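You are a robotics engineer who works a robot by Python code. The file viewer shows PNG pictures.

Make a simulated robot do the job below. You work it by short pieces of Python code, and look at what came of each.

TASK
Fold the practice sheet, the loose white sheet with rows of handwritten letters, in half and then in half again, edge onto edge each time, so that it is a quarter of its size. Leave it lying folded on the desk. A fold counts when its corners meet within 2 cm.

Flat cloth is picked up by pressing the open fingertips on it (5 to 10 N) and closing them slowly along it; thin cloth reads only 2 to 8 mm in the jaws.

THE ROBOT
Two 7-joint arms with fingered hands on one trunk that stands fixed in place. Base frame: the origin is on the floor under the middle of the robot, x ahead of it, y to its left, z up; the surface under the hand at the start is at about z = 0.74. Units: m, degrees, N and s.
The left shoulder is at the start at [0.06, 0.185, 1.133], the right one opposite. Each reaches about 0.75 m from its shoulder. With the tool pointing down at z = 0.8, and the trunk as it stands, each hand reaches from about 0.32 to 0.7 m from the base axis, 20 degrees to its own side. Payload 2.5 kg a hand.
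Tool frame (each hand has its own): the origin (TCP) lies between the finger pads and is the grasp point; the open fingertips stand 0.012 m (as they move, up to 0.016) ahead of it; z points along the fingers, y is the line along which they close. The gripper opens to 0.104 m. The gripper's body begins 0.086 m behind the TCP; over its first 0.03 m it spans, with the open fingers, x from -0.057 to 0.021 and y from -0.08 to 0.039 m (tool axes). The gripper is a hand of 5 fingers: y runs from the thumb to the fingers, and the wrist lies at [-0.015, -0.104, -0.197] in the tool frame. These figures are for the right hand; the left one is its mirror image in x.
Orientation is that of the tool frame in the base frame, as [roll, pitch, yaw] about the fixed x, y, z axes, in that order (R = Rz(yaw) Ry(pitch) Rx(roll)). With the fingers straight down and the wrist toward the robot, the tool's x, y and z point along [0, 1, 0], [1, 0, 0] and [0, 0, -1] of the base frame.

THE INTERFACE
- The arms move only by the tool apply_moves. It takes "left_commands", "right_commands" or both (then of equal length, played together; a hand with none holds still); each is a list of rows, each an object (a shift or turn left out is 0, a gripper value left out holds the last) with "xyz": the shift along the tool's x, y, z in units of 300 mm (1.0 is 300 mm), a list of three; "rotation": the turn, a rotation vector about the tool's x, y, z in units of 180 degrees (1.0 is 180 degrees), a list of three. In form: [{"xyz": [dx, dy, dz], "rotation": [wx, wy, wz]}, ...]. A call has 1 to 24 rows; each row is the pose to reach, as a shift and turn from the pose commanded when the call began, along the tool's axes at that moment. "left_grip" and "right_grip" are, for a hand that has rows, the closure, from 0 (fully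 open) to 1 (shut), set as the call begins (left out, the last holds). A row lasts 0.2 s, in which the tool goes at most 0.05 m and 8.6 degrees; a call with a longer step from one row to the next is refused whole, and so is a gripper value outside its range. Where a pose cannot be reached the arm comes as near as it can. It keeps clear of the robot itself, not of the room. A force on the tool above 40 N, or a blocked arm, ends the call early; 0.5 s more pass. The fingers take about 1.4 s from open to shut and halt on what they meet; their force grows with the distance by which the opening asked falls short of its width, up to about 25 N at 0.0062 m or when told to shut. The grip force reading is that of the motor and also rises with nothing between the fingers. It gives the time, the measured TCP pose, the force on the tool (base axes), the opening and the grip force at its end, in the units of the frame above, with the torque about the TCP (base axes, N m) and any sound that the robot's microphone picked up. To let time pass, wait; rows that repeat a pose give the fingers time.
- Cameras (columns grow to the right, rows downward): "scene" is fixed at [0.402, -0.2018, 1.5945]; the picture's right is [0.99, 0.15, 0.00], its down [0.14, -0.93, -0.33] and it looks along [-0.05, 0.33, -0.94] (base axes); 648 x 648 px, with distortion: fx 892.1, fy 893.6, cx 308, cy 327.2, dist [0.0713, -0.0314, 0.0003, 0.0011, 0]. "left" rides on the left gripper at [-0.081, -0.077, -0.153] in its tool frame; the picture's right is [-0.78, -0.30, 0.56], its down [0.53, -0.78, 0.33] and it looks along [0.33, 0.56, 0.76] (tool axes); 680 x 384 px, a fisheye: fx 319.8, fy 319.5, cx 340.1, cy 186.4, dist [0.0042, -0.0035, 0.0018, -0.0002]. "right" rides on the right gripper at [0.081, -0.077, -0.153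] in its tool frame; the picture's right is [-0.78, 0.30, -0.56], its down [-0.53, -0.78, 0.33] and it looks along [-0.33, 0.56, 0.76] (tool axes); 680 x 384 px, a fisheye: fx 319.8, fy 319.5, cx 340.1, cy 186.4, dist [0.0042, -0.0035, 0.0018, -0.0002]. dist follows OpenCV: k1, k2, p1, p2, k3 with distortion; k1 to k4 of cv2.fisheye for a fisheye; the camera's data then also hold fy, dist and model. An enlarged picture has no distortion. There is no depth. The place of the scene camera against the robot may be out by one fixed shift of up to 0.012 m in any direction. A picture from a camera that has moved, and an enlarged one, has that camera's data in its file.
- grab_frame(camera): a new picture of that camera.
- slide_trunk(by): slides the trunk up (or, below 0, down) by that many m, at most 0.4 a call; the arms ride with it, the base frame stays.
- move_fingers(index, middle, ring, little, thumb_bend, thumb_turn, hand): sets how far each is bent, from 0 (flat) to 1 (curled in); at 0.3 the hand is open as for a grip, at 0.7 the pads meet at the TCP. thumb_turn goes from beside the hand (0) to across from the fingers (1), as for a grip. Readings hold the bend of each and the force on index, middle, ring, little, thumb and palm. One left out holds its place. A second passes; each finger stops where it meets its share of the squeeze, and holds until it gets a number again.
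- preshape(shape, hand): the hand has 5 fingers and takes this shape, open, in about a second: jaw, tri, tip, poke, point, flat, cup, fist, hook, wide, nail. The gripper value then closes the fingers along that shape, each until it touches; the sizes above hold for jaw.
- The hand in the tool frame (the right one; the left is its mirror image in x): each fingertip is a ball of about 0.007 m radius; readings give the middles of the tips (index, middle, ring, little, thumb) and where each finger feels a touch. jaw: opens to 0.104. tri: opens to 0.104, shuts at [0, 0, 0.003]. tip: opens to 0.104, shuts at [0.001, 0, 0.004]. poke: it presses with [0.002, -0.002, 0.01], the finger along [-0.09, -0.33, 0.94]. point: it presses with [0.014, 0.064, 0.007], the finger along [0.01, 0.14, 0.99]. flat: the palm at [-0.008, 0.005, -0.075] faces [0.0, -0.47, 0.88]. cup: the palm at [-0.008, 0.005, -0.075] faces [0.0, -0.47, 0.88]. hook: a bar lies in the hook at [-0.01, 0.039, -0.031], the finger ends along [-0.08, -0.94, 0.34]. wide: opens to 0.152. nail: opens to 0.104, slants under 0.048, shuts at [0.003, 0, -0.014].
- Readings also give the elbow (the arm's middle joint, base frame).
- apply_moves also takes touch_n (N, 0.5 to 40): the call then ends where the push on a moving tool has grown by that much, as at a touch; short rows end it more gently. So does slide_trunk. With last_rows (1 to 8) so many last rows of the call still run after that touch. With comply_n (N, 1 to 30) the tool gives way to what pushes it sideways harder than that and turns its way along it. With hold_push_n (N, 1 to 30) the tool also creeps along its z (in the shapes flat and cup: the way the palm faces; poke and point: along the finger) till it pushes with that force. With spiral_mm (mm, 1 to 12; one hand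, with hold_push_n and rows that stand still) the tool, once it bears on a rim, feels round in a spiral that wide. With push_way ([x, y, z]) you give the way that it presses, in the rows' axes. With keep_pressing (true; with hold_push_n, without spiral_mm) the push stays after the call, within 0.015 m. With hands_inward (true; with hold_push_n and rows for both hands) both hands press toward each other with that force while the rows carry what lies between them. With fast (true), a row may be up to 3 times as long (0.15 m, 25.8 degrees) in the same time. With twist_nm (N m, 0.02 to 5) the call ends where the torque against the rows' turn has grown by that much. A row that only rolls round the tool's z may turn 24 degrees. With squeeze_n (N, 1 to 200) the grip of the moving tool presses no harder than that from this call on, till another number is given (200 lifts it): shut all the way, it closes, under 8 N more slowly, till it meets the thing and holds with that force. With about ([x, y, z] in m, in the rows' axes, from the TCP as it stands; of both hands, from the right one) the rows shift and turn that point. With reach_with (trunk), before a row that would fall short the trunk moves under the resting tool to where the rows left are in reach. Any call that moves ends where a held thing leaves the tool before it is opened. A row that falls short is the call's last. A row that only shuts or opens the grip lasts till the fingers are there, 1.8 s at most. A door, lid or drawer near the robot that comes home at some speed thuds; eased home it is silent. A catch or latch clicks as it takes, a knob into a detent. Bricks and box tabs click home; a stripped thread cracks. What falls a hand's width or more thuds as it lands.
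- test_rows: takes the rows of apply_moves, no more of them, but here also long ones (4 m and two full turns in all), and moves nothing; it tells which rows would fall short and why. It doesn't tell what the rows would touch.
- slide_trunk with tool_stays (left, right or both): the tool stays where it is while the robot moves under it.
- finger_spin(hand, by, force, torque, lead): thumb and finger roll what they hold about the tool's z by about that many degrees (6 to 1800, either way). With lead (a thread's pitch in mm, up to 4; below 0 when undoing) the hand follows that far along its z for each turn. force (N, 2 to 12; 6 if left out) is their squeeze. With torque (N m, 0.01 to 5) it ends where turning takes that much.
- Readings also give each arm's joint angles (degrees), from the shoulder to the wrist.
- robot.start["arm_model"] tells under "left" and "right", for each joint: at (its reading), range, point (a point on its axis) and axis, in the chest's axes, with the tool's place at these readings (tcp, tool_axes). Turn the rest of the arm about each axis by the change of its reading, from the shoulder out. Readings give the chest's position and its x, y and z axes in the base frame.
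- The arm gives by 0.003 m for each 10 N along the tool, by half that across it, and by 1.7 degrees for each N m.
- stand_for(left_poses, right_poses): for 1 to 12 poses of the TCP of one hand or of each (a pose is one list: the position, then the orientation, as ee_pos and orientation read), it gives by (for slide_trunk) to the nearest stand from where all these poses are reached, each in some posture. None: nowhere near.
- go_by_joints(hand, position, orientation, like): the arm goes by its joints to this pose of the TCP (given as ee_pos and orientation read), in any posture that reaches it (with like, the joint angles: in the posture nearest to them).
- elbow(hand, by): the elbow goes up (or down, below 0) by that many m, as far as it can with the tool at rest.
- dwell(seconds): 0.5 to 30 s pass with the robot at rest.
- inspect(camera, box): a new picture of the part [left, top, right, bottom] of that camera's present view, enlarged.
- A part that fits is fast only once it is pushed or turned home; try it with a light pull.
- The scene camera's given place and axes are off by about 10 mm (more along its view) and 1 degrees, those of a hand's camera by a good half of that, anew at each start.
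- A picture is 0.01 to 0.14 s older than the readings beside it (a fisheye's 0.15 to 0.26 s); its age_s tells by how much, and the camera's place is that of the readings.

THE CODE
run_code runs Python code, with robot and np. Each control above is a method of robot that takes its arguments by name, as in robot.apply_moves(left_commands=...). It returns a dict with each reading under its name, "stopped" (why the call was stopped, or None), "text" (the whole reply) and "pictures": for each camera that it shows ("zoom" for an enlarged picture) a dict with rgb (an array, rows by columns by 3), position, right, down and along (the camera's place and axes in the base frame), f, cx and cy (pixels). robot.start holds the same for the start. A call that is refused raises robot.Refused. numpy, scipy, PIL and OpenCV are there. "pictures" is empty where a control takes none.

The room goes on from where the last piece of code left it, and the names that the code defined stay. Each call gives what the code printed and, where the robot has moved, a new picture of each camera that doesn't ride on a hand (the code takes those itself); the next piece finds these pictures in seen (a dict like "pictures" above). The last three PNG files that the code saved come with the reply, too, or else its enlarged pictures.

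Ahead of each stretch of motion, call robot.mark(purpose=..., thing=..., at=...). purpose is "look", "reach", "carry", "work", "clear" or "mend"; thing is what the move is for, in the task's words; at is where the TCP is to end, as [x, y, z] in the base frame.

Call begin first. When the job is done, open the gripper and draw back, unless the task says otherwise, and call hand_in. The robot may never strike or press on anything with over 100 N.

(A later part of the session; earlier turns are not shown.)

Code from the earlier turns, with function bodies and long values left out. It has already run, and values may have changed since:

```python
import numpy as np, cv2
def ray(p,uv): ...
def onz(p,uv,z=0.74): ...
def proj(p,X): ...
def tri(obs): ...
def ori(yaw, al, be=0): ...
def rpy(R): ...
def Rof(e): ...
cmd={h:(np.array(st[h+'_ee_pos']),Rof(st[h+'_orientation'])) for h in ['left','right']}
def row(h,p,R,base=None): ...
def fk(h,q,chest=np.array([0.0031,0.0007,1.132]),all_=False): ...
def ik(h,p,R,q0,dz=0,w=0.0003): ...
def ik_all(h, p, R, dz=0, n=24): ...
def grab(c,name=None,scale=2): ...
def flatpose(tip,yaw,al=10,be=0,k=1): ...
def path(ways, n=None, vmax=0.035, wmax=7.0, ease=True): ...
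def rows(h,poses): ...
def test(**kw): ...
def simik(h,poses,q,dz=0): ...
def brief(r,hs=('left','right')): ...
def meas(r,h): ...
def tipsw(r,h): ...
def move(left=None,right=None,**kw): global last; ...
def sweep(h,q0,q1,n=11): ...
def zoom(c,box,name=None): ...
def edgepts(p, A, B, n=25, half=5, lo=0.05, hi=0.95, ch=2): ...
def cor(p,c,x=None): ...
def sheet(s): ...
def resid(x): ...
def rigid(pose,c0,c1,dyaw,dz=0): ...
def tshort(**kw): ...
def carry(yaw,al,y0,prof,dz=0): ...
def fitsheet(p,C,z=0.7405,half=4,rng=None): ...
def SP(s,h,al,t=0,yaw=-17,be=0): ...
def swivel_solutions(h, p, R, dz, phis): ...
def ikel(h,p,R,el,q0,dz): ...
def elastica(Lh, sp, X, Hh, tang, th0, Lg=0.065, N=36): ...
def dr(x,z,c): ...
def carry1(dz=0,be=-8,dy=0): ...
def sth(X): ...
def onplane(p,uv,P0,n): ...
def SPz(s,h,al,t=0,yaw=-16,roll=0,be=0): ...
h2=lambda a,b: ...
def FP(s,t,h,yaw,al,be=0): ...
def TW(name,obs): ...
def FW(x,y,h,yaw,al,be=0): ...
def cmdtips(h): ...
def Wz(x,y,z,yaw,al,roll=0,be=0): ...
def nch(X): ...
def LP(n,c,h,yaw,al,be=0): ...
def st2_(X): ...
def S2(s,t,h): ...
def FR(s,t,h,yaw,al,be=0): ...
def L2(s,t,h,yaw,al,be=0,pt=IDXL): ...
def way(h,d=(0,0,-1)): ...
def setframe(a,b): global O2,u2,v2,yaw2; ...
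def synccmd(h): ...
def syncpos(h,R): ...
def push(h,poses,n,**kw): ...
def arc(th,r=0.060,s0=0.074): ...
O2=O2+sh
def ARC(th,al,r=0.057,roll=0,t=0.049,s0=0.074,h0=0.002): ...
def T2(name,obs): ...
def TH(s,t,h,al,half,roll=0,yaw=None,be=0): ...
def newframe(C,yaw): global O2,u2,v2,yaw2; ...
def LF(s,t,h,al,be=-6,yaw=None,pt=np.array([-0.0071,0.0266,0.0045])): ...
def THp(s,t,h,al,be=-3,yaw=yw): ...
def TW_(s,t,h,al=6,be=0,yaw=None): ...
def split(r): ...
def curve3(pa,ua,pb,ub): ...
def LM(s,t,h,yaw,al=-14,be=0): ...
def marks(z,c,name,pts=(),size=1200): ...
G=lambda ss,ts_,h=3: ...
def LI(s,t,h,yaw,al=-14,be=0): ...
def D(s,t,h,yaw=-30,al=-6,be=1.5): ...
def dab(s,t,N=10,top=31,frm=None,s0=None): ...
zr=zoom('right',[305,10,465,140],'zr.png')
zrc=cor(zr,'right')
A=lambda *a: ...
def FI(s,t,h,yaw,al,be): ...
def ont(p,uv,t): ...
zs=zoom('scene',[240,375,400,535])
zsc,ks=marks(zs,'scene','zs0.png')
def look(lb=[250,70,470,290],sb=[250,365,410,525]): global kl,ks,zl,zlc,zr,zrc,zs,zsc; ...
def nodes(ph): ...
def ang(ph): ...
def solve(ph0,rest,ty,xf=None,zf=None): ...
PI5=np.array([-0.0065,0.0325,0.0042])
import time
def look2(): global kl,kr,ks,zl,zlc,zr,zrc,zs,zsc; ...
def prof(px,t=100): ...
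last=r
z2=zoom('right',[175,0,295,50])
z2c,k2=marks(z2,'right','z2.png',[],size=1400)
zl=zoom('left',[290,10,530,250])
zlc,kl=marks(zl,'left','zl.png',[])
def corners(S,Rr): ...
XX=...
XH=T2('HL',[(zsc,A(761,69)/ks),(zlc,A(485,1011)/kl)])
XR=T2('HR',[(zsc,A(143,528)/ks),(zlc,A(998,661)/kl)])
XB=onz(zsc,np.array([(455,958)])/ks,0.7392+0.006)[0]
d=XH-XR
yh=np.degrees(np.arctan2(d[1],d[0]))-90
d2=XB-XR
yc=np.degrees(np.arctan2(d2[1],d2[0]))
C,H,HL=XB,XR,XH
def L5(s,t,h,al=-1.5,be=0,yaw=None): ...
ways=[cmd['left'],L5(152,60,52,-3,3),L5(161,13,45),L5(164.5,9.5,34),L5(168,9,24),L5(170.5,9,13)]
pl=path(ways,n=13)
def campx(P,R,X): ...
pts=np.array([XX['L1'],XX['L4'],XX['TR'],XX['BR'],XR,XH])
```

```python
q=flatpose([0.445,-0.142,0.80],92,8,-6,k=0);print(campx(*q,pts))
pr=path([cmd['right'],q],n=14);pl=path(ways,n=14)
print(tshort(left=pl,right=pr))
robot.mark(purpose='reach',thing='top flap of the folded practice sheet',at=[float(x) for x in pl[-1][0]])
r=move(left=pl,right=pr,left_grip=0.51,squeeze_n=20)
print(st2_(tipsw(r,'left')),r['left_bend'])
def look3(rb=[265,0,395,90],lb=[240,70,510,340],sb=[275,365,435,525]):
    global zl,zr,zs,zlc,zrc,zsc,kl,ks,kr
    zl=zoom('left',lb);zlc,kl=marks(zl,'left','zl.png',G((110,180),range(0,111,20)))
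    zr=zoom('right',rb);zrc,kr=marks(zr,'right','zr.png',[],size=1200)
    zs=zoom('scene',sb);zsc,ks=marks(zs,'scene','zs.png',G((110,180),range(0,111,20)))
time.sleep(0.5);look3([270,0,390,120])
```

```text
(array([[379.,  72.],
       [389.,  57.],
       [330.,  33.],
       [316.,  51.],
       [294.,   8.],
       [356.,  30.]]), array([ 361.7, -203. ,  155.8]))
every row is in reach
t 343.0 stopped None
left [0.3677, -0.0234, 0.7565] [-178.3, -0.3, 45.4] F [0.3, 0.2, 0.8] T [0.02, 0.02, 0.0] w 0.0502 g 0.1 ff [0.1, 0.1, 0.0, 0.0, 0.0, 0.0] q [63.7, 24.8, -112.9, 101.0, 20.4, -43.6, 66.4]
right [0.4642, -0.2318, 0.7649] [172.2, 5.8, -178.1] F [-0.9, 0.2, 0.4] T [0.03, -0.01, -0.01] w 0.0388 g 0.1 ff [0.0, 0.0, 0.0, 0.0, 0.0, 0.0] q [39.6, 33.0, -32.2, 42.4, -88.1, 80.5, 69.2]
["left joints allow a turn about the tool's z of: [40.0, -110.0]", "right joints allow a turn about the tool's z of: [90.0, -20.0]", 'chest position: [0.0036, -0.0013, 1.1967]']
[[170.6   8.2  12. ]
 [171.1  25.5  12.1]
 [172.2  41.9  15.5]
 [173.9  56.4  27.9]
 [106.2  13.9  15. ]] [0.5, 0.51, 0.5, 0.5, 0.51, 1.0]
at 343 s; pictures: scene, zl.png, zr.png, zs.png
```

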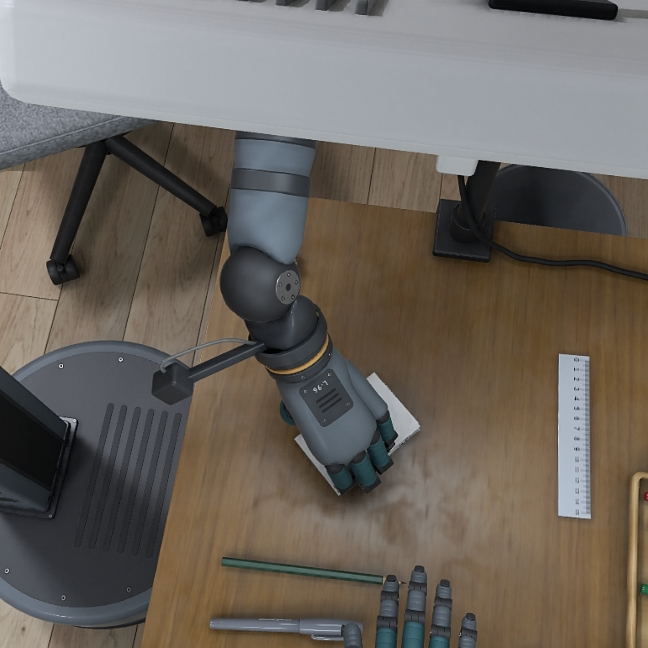

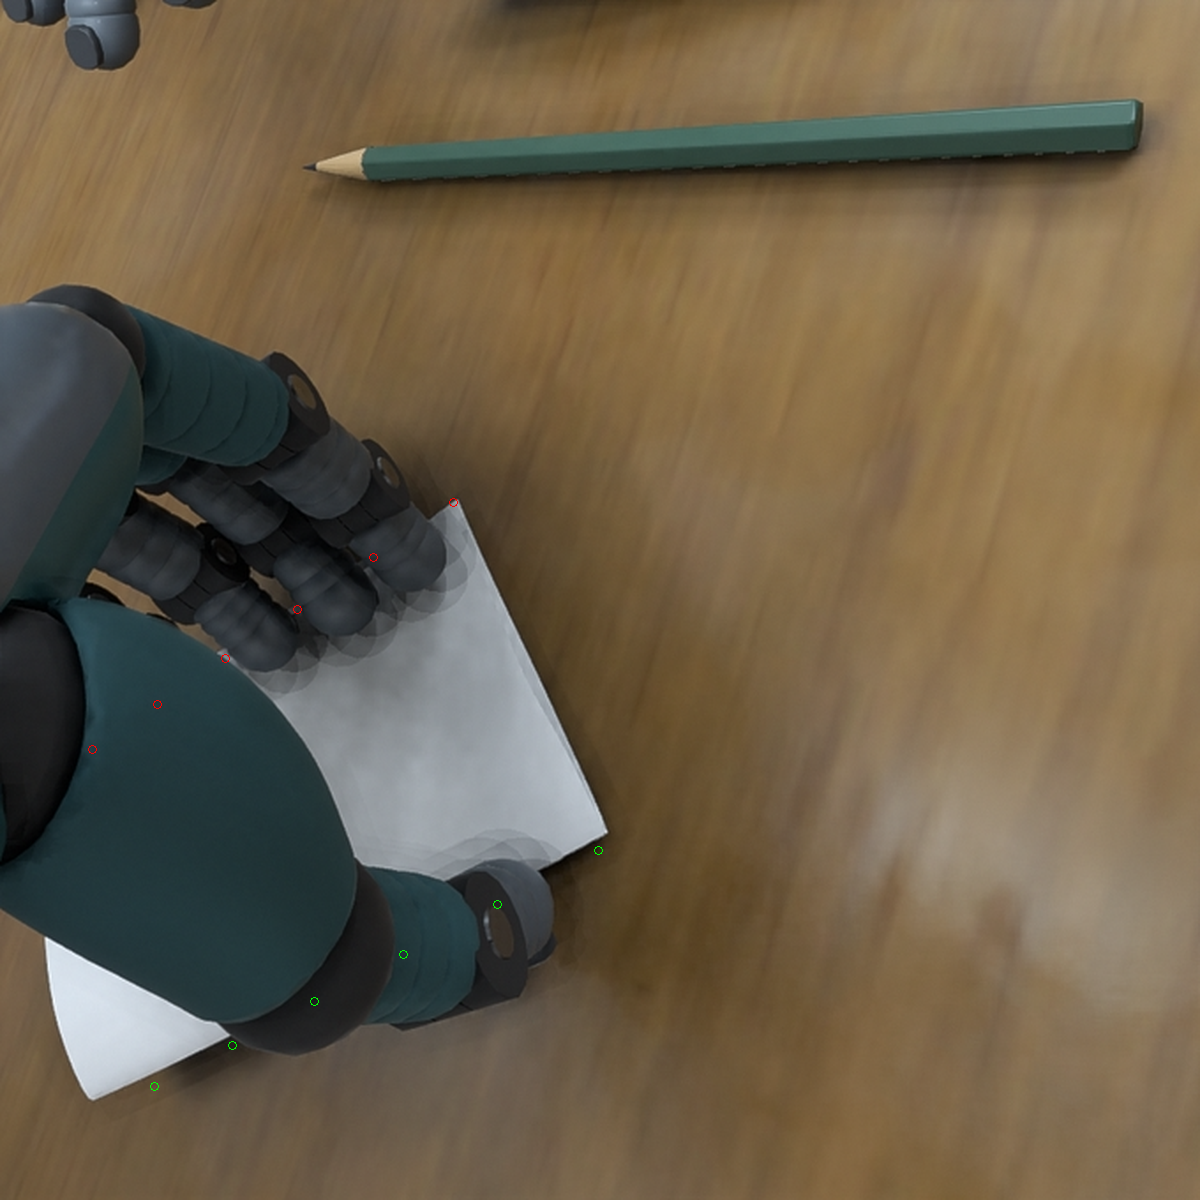

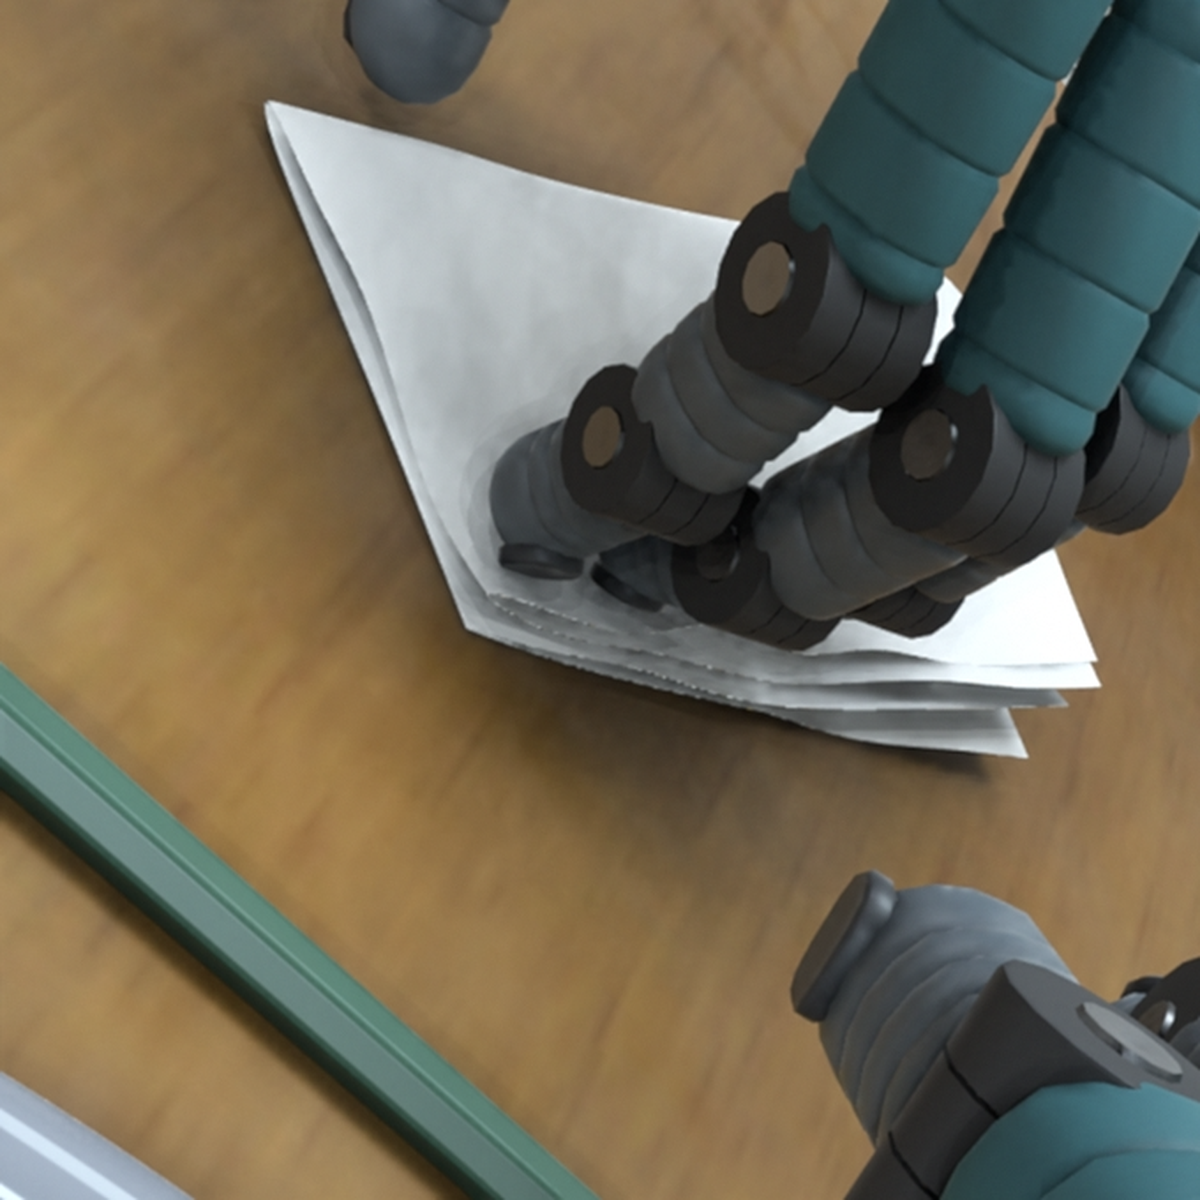

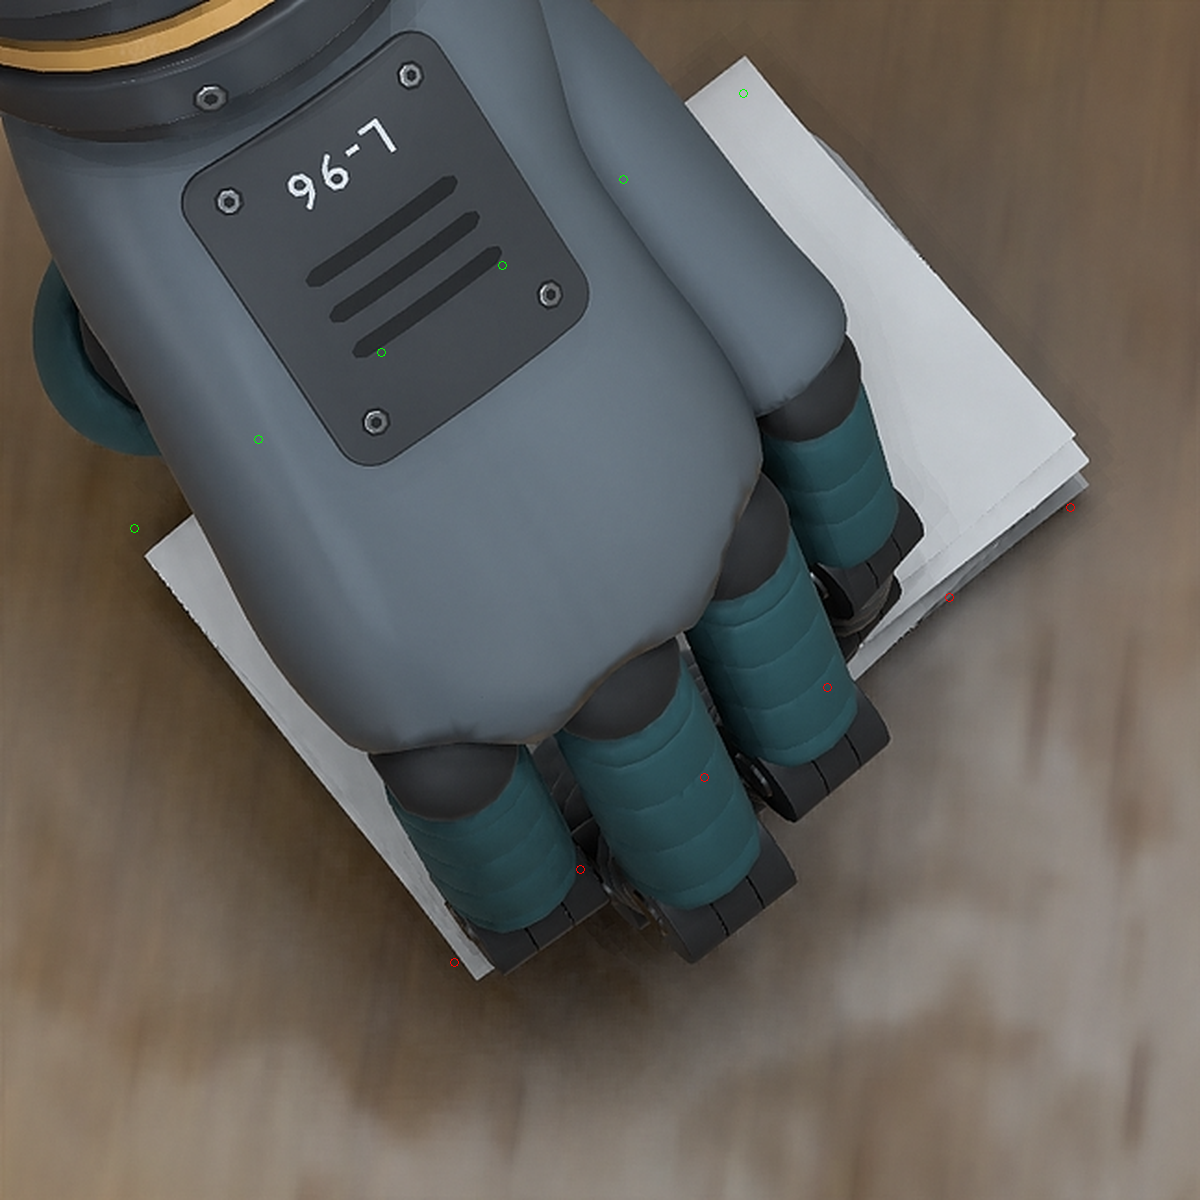

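```python
T2('HR',[(zsc,A(145,556)/ks),(zlc,A(607,832)/kl),(zrc,A(268,102)/kr)])
T2('HR',[(zsc,A(145,556)/ks),(zlc,A(607,832)/kl)])
T2('BR',[(zsc,A(477,979)/ks),(zlc,A(459,499)/kl),(zrc,A(467,628)/kr)])
print(st2_(onz(zsc,np.array([(145,556),(190,518)])/ks,0.7392+0.003)))
print(ont(zrc,np.array([(268,102),(300,170),(330,225),(365,295),(390,370),(410,440),(440,520),(490,594)])/kr,2))
print(ont(zrc,np.array([(268,110),(310,215),(360,340),(410,480),(467,628)])/kr,-0.5))
```

```text
HR [113.1  -1.    2.5] [0.5 1.5 1.3]
HR [113.   -0.8  -1.1] [0.2 0.2]
BR [182.6   1.1   1. ] [0.5 1.6 1.3]
[[113.8  -1.1   3. ]
 [113.2   6.6   3. ]]
[[111.    2.    1.8]
 [121.5   2.    2.6]
 [130.4   2.    3.8]
 [141.    2.    4.9]
 [150.8   2.    4.5]
 [159.5   2.    3.7]
 [170.1   2.    3.6]
 [182.    2.    6.4]]
[[114.8  -0.5   3.2]
 [129.9  -0.5   3.5]
 [147.3  -0.5   3.9]
 [165.7  -0.5   3.6]
 [185.   -0.5   3.8]]
at 343 s; pictures: none, as the robot has not moved
```

```python
tgt=L5(170.5,9,11.0,1.9)
robot.mark(purpose='work',thing='top flap of the folded practice sheet: curve it down',at=[float(x) for x in tgt[0]])
r=move(left=path([cmd['left'],tgt],n=2))
print(st2_(tipsw(r,'left')))
r=push('left',[cmd['left']]*3,1.5)
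print(st2_(tipsw(r,'left')),r['left_bend'],split(r))
sp=split(r)
if sp[1]<1.2:
    r=robot.move_fingers(index=0.565,middle=0.565,ring=0.565,little=0.565,hand='left');last=r;brief(r,('left',))
    print(st2_(tipsw(r,'left')),r['left_bend'],split(r))
time.sleep(0.4);look3([270,0,390,120],[300,130,460,290])
```

```text
t 343.9 stopped None
left [0.368, -0.0226, 0.7531] [178.1, -0.2, 45.3] F [0.4, 0.3, 1.8] T [0.07, 0.06, 0.0] w 0.0504 g 0.1 ff [0.1, 0.0, 0.1, 0.0, 2.3, 0.0] q [60.2, 27.1, -111.2, 101.5, 12.8, -42.0, 68.7]
right [0.4639, -0.2321, 0.7648] [172.2, 5.8, -178.1] F [-0.2, 0.3, 0.1] T [0.0, 0.03, 0.02] w 0.0388 g 0.1 ff [0.0, 0.1, 0.1, 0.0, 0.0, 0.1] q [39.6, 32.9, -32.2, 42.3, -88.1, 80.5, 69.1]
["left joints allow a turn about the tool's z of: [40.0, -110.0]", 'chest position: [0.0033, -0.0011, 1.1968]']
[[170.5   8.9  10.6]
 [171.   26.2  10.7]
 [172.   42.6  14.2]
 [172.9  57.1  26.6]
 [104.5  14.2  10.1]]
t 344.6 stopped None
left [0.3679, -0.0225, 0.7532] [178.2, -0.2, 45.3] F [-0.2, 0.6, 1.7] T [0.01, 0.03, -0.04] w 0.0501 g 0.0 ff [0.1, 0.0, 0.0, 0.0, 1.2, 0.1] q [60.2, 27.1, -111.2, 101.6, 12.9, -42.1, 68.6]
right [0.4642, -0.2318, 0.7649] [172.2, 5.8, -178.1] F [0.2, -0.8, -1.3] T [0.03, -0.03, -0.01] w 0.0388 g 0.2 ff [0.0, 0.1, 0.1, 0.0, 0.0, 0.1] q [39.6, 32.9, -32.2, 42.3, -88.1, 80.5, 69.2]
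["left joints allow a turn about the tool's z of: [40.0, -110.0]", 'chest position: [0.0035, -0.0012, 1.1967]']
[[170.3   8.9  10.7]
 [170.8  26.2  10.8]
 [171.9  42.6  14.3]
 [172.8  57.1  26.6]
 [105.6  15.   10.3]] [0.5, 0.51, 0.5, 0.5, 0.51, 1.0] (np.float64(0.5), np.float64(1.2))
at 345 s; pictures: scene, zl.png, zr.png, zs.png
```

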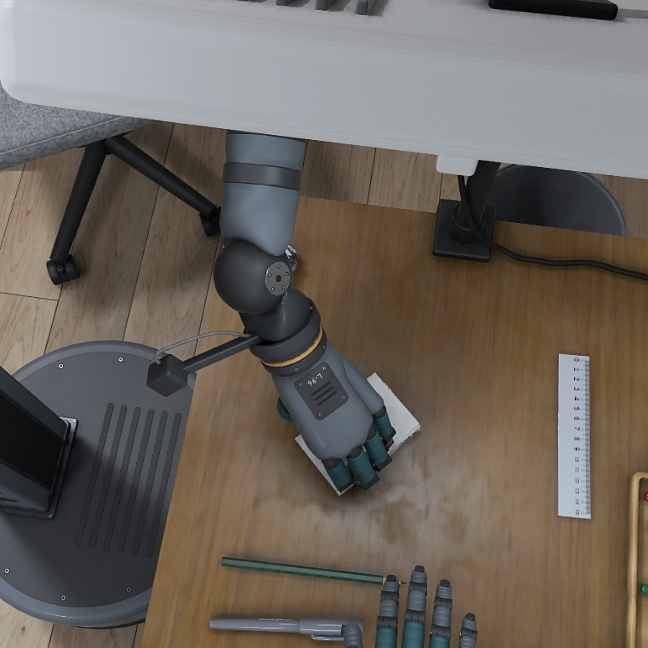

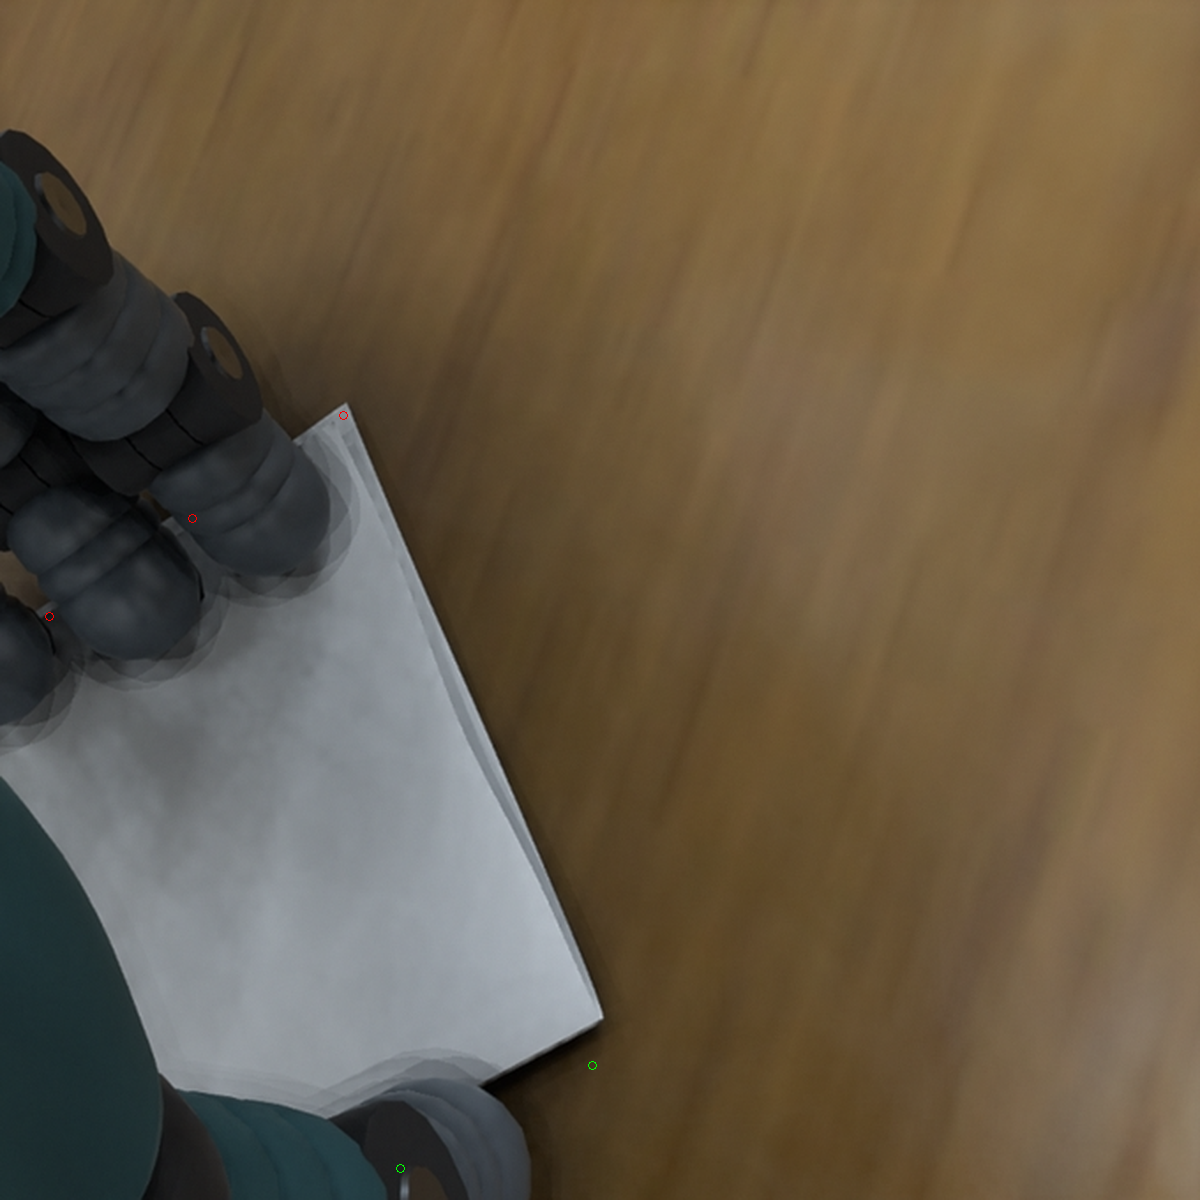

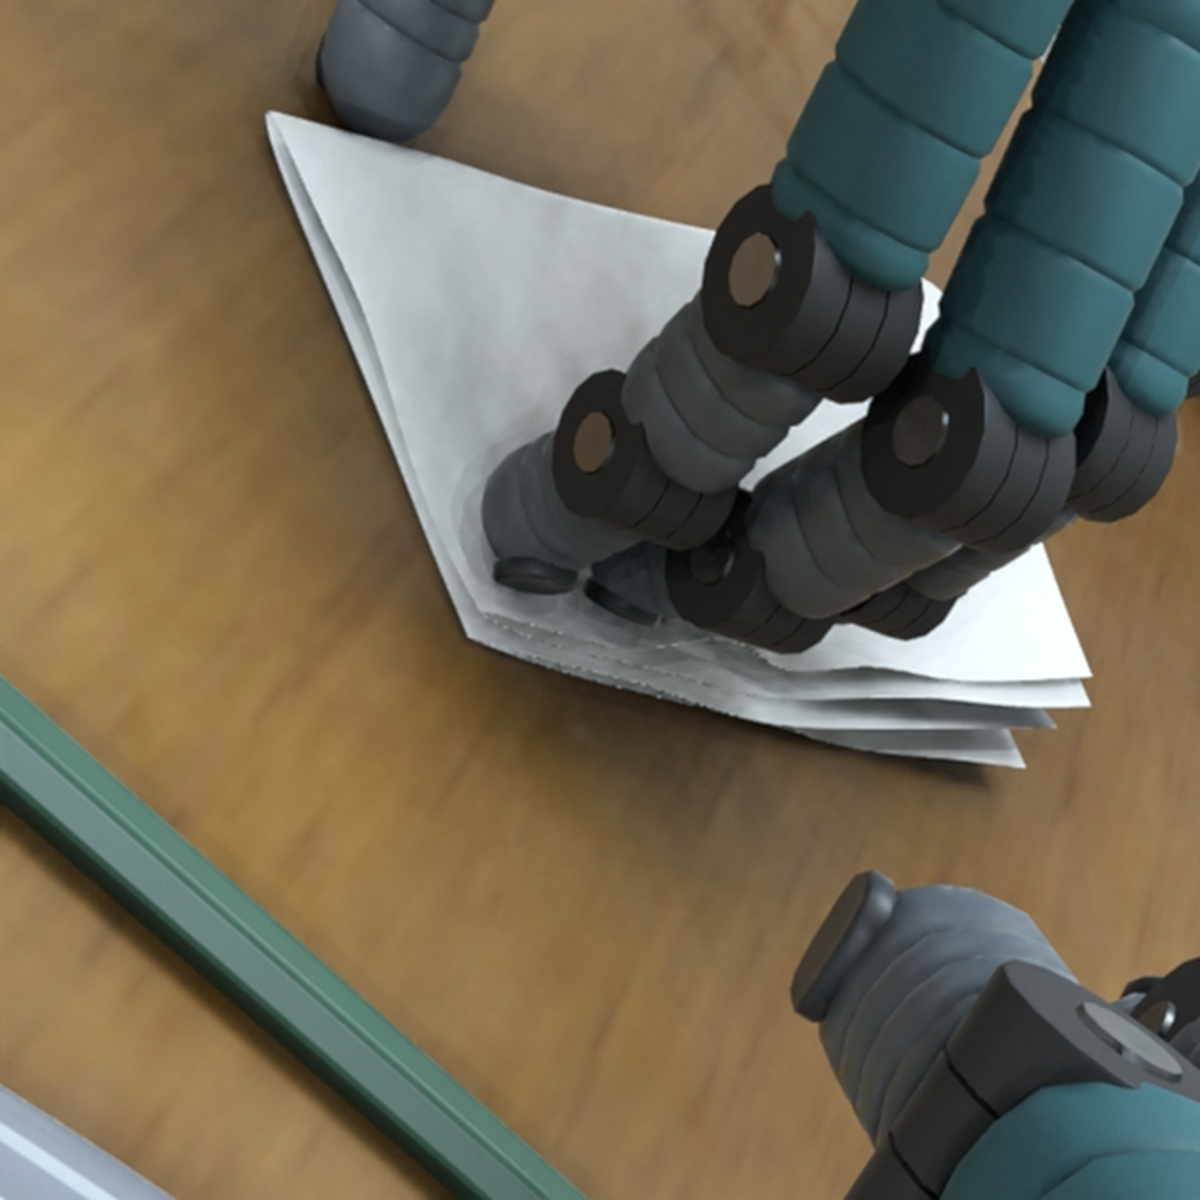

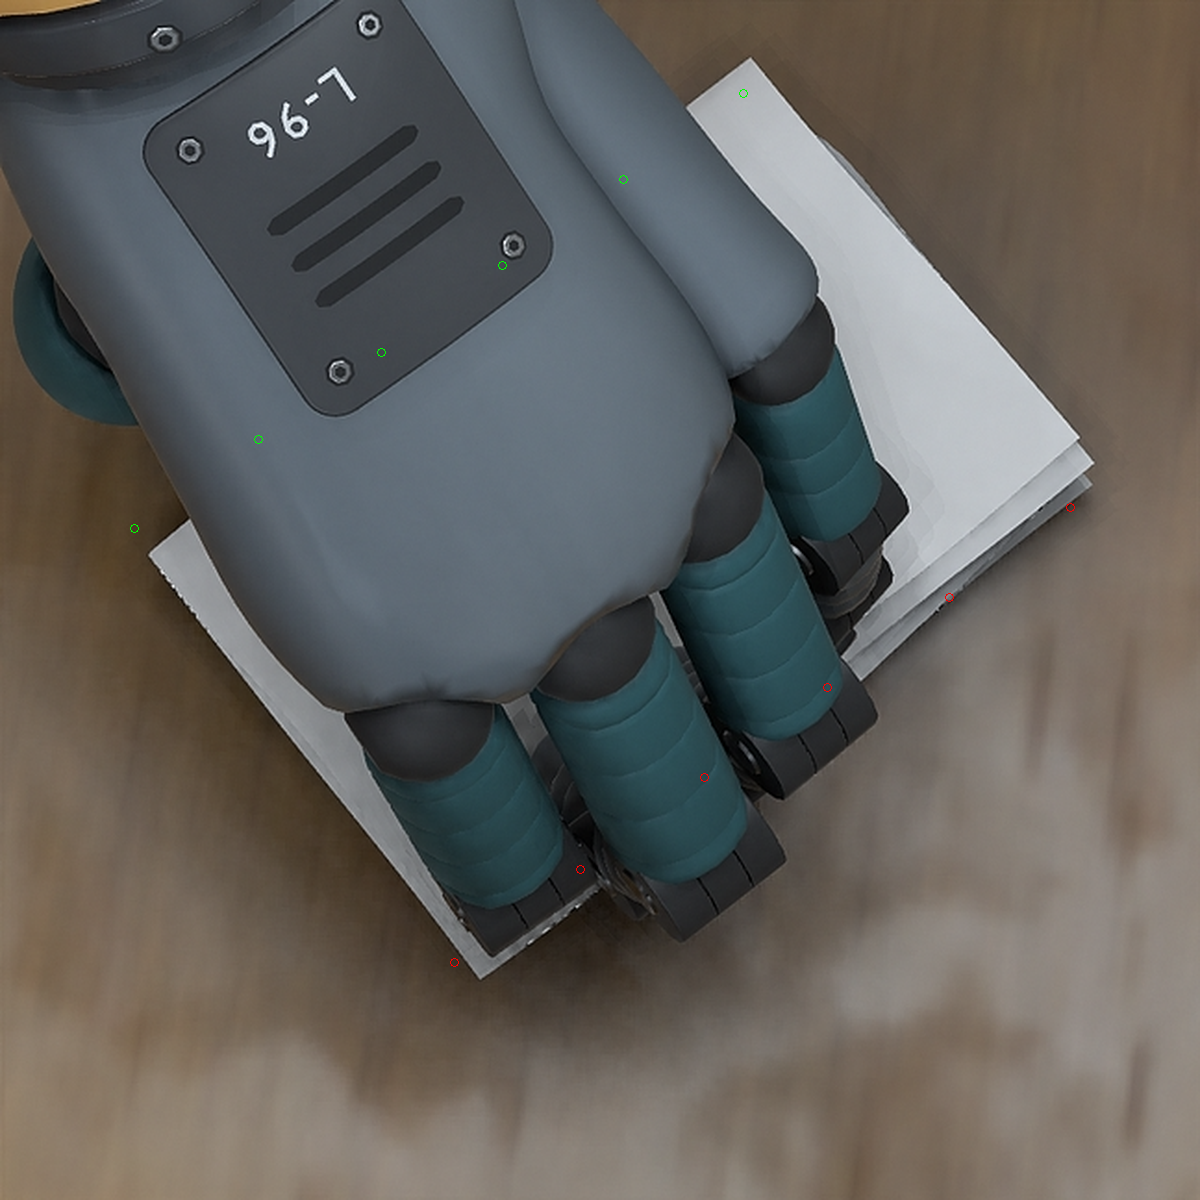

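```python
P,R=cmd['left'];th=np.array([0,-0.0325,0.0035]);Xt=P+R@th
R2=ori(yaw2,0.5,0)
r=move(left=[(Xt-R2@th,R2)]*2)
print(st2_(tipsw(r,'left')),split(r))
sp=split(r)
r=robot.move_fingers(index=0.57,middle=0.57,ring=0.57,little=0.57,hand='left');last=r;brief(r,('left',))
print(st2_(tipsw(r,'left')),r['left_bend'],split(r))
time.sleep(0.4);look3([270,0,390,120],[300,130,460,290])
```

```text
t 345.4 stopped None
left [0.3688, -0.0231, 0.7527] [179.4, -0.3, 45.3] F [0.7, 0.4, 2.3] T [-0.02, -0.04, 0.01] w 0.0508 g 0.0 ff [0.0, 0.0, 0.1, 0.0, 0.1, 0.0] q [61.2, 26.3, -111.8, 101.0, 15.4, -42.5, 67.7]
right [0.464, -0.2321, 0.7647] [172.2, 5.8, -178.1] F [0.2, -0.2, 0.7] T [0.0, -0.03, 0.0] w 0.0388 g 0.0 ff [0.0, 0.1, 0.0, 0.1, 0.0, 0.0] q [39.6, 32.9, -32.2, 42.3, -88.1, 80.5, 69.1]
["left joints allow a turn about the tool's z of: [40.0, -110.0]", 'chest position: [0.0034, -0.0012, 1.1967]']
[[172.2   9.    9.5]
 [171.8  26.4   9.6]
 [172.9  42.8  13.1]
 [174.1  57.3  25.5]
 [105.2  15.1  10.4]] (np.float64(1.7), np.float64(0.6))
t 346.3 stopped None
left [0.369, -0.023, 0.7529] [179.4, -0.3, 45.3] F [-0.1, 1.3, 1.4] T [-0.04, -0.02, 0.01] w 0.0472 g 0.1 ff [0.0, 0.0, 0.1, 0.0, 0.2, 0.0] q [61.2, 26.3, -111.7, 101.1, 15.3, -42.5, 67.7]
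['chest position: [0.0035, -0.0013, 1.1968]']
[[167.    9.3  10.1]
 [165.3  26.8  10.2]
 [164.6  42.3  13.4]
 [167.2  58.   25.6]
 [104.4  15.2  10.9]] [0.54, 0.56, 0.55, 0.56, 0.5, 1.0] (np.float64(1.7), np.float64(-0.3))
at 346 s; pictures: scene, zl.png, zr.png, zs.png
```

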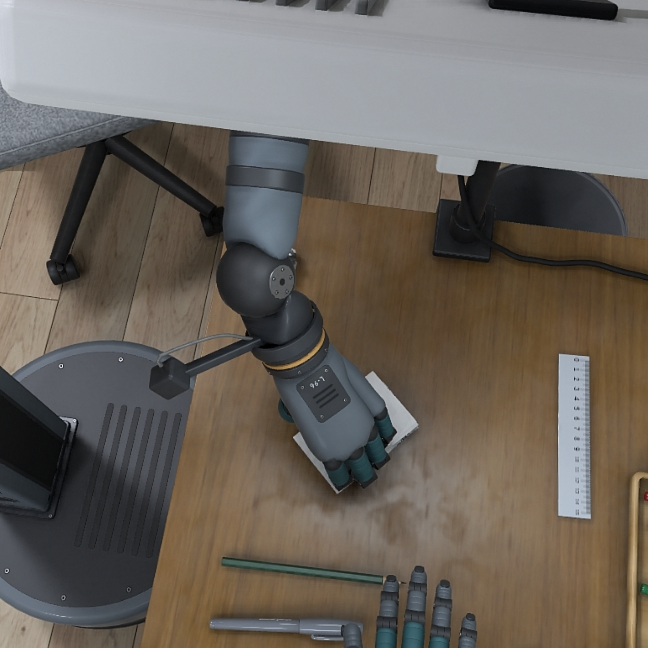

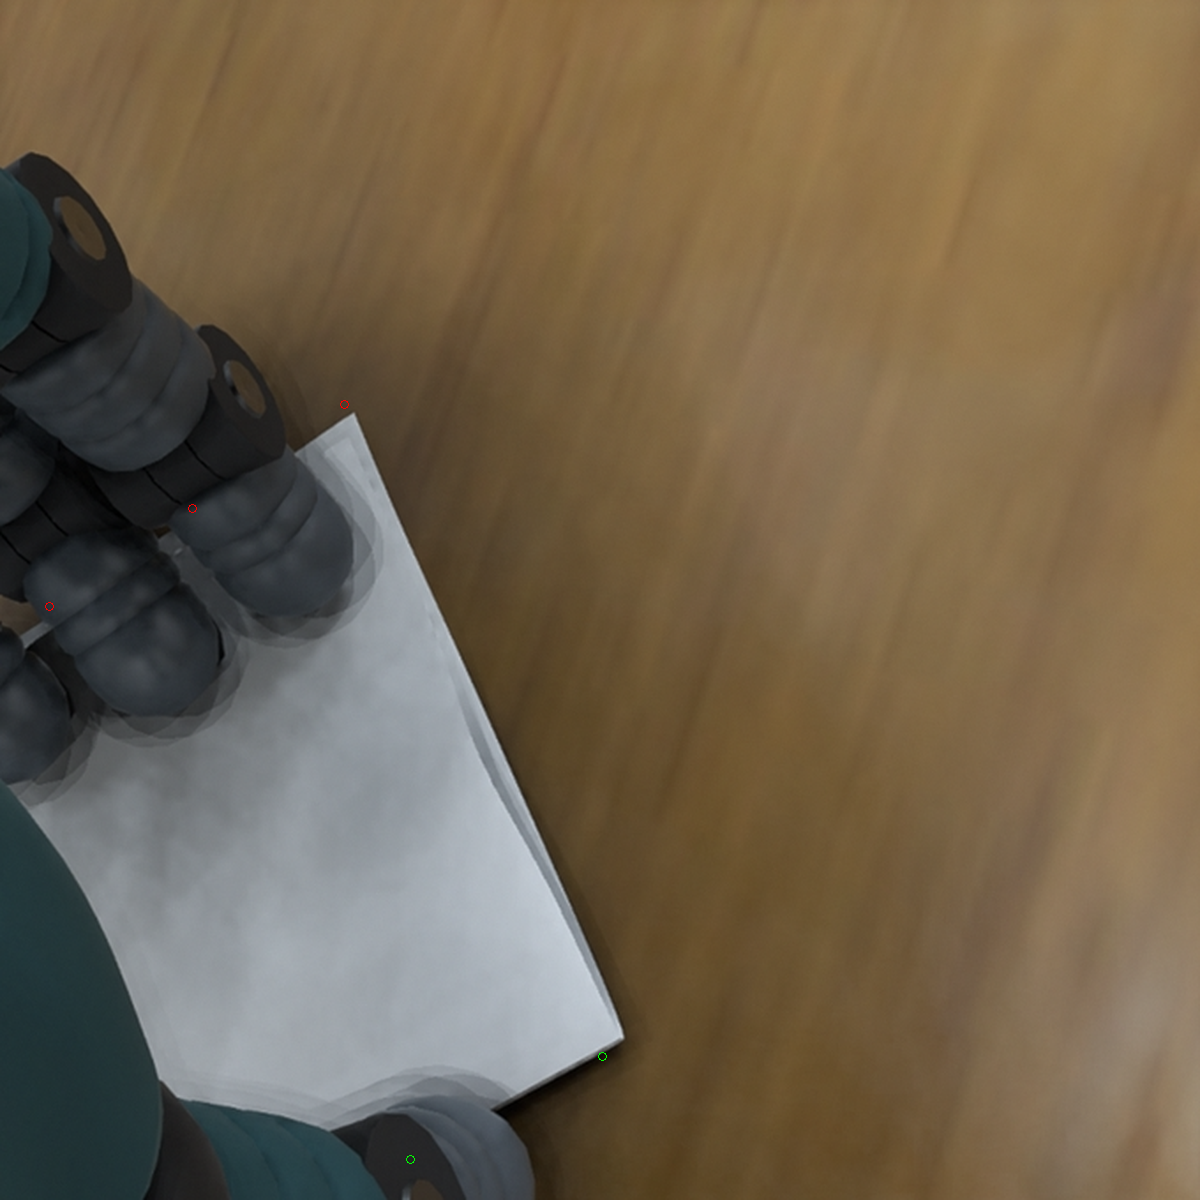

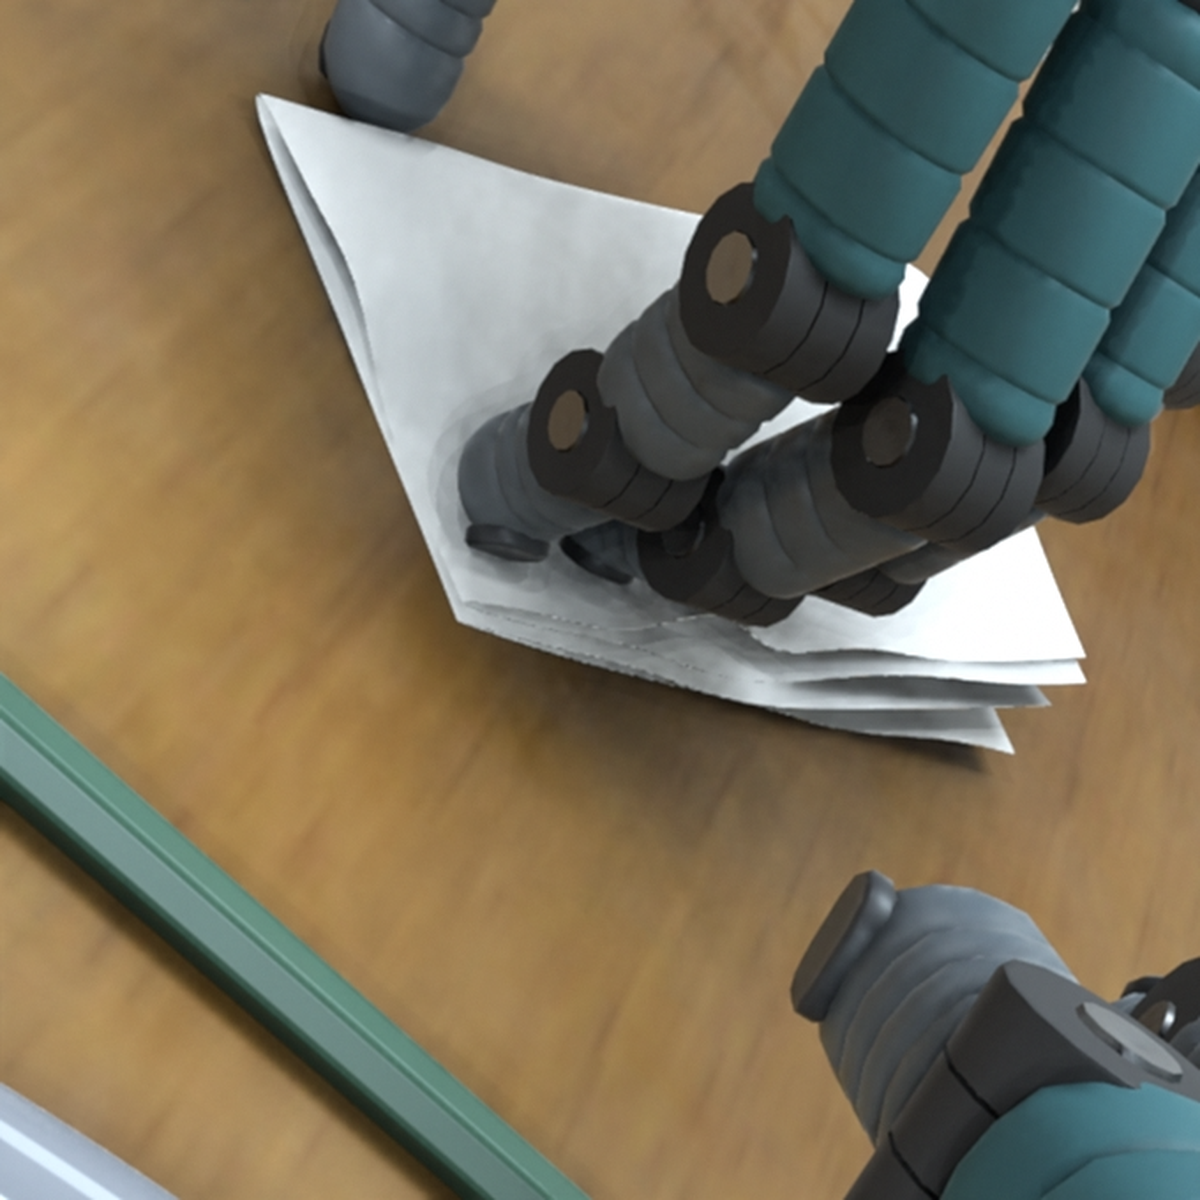

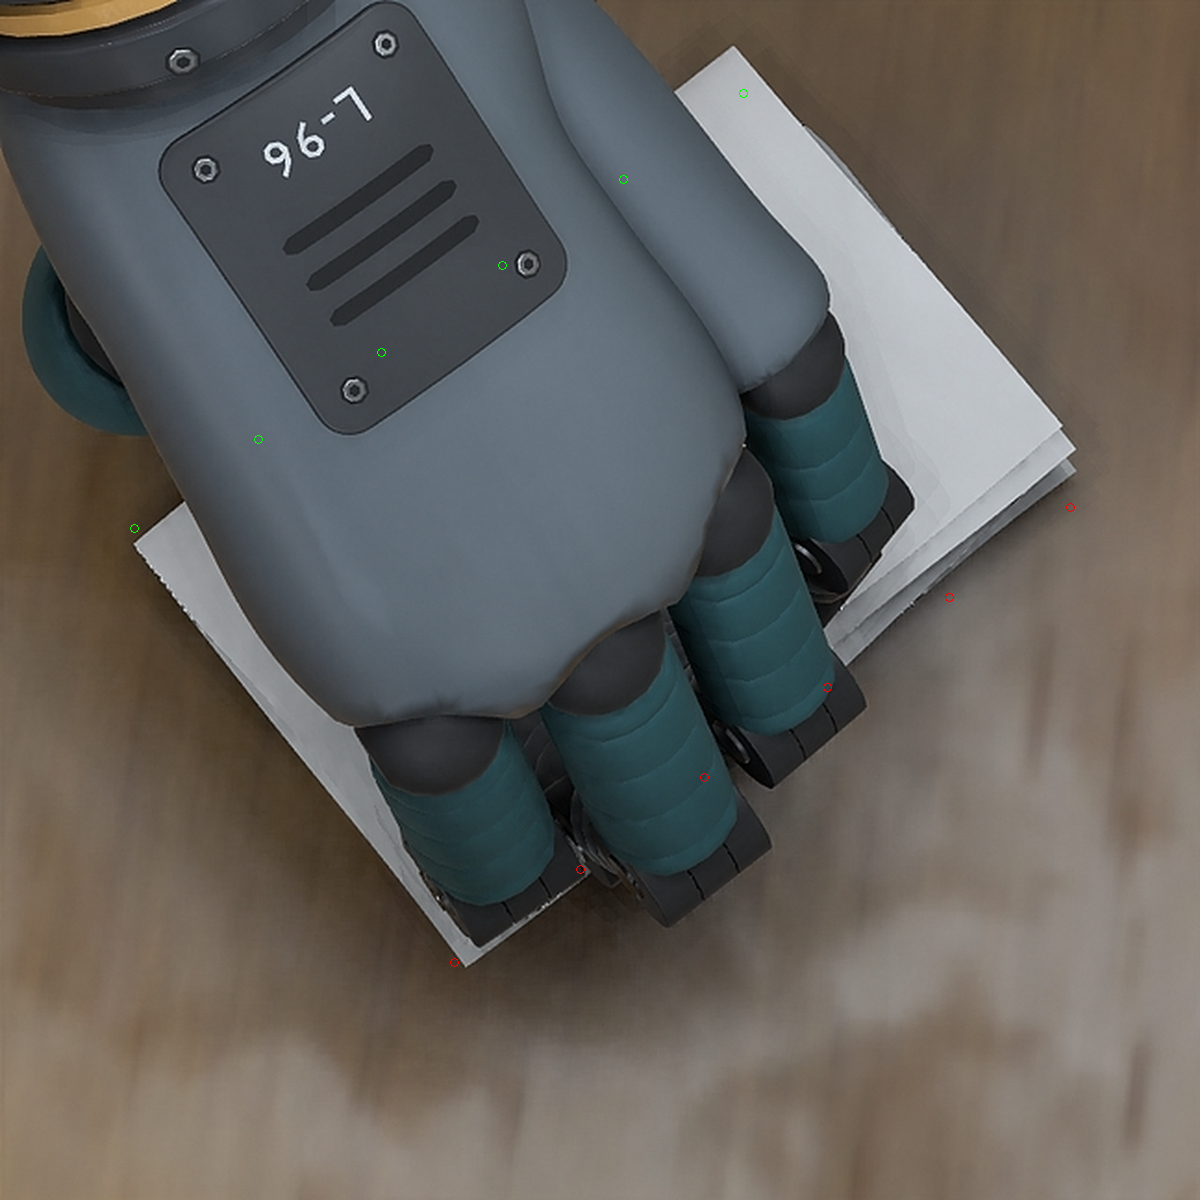

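```python
r=robot.move_fingers(index=0.625,middle=0.615,ring=0.615,little=0.615,hand='left');last=r;brief(r,('left',))
print(st2_(tipsw(r,'left')),r['left_bend'],split(r))
time.sleep(0.4);look3([270,0,390,120],[300,130,460,290])
```

```text
t 347.2 stopped None
left [0.3687, -0.0223, 0.7527] [179.3, -0.3, 45.3] F [0.3, -0.3, 2.8] T [-0.04, -0.01, 0.0] w 0.0413 g 0.0 ff [0.1, 0.0, 0.0, 0.1, 0.0, 0.0] q [61.2, 26.2, -111.7, 100.9, 15.3, -42.4, 67.7]
['chest position: [0.0035, -0.0013, 1.1968]']
[[158.7   9.5   8.9]
 [157.2  26.5   9.7]
 [157.4  43.2  13.1]
 [158.6  58.2  26.4]
 [103.7  15.4  10.7]] [0.59, 0.61, 0.61, 0.61, 0.51, 1.0] (np.float64(2.4), np.float64(0.4))
at 347 s; pictures: scene, zl.png, zr.png, zs.png
```

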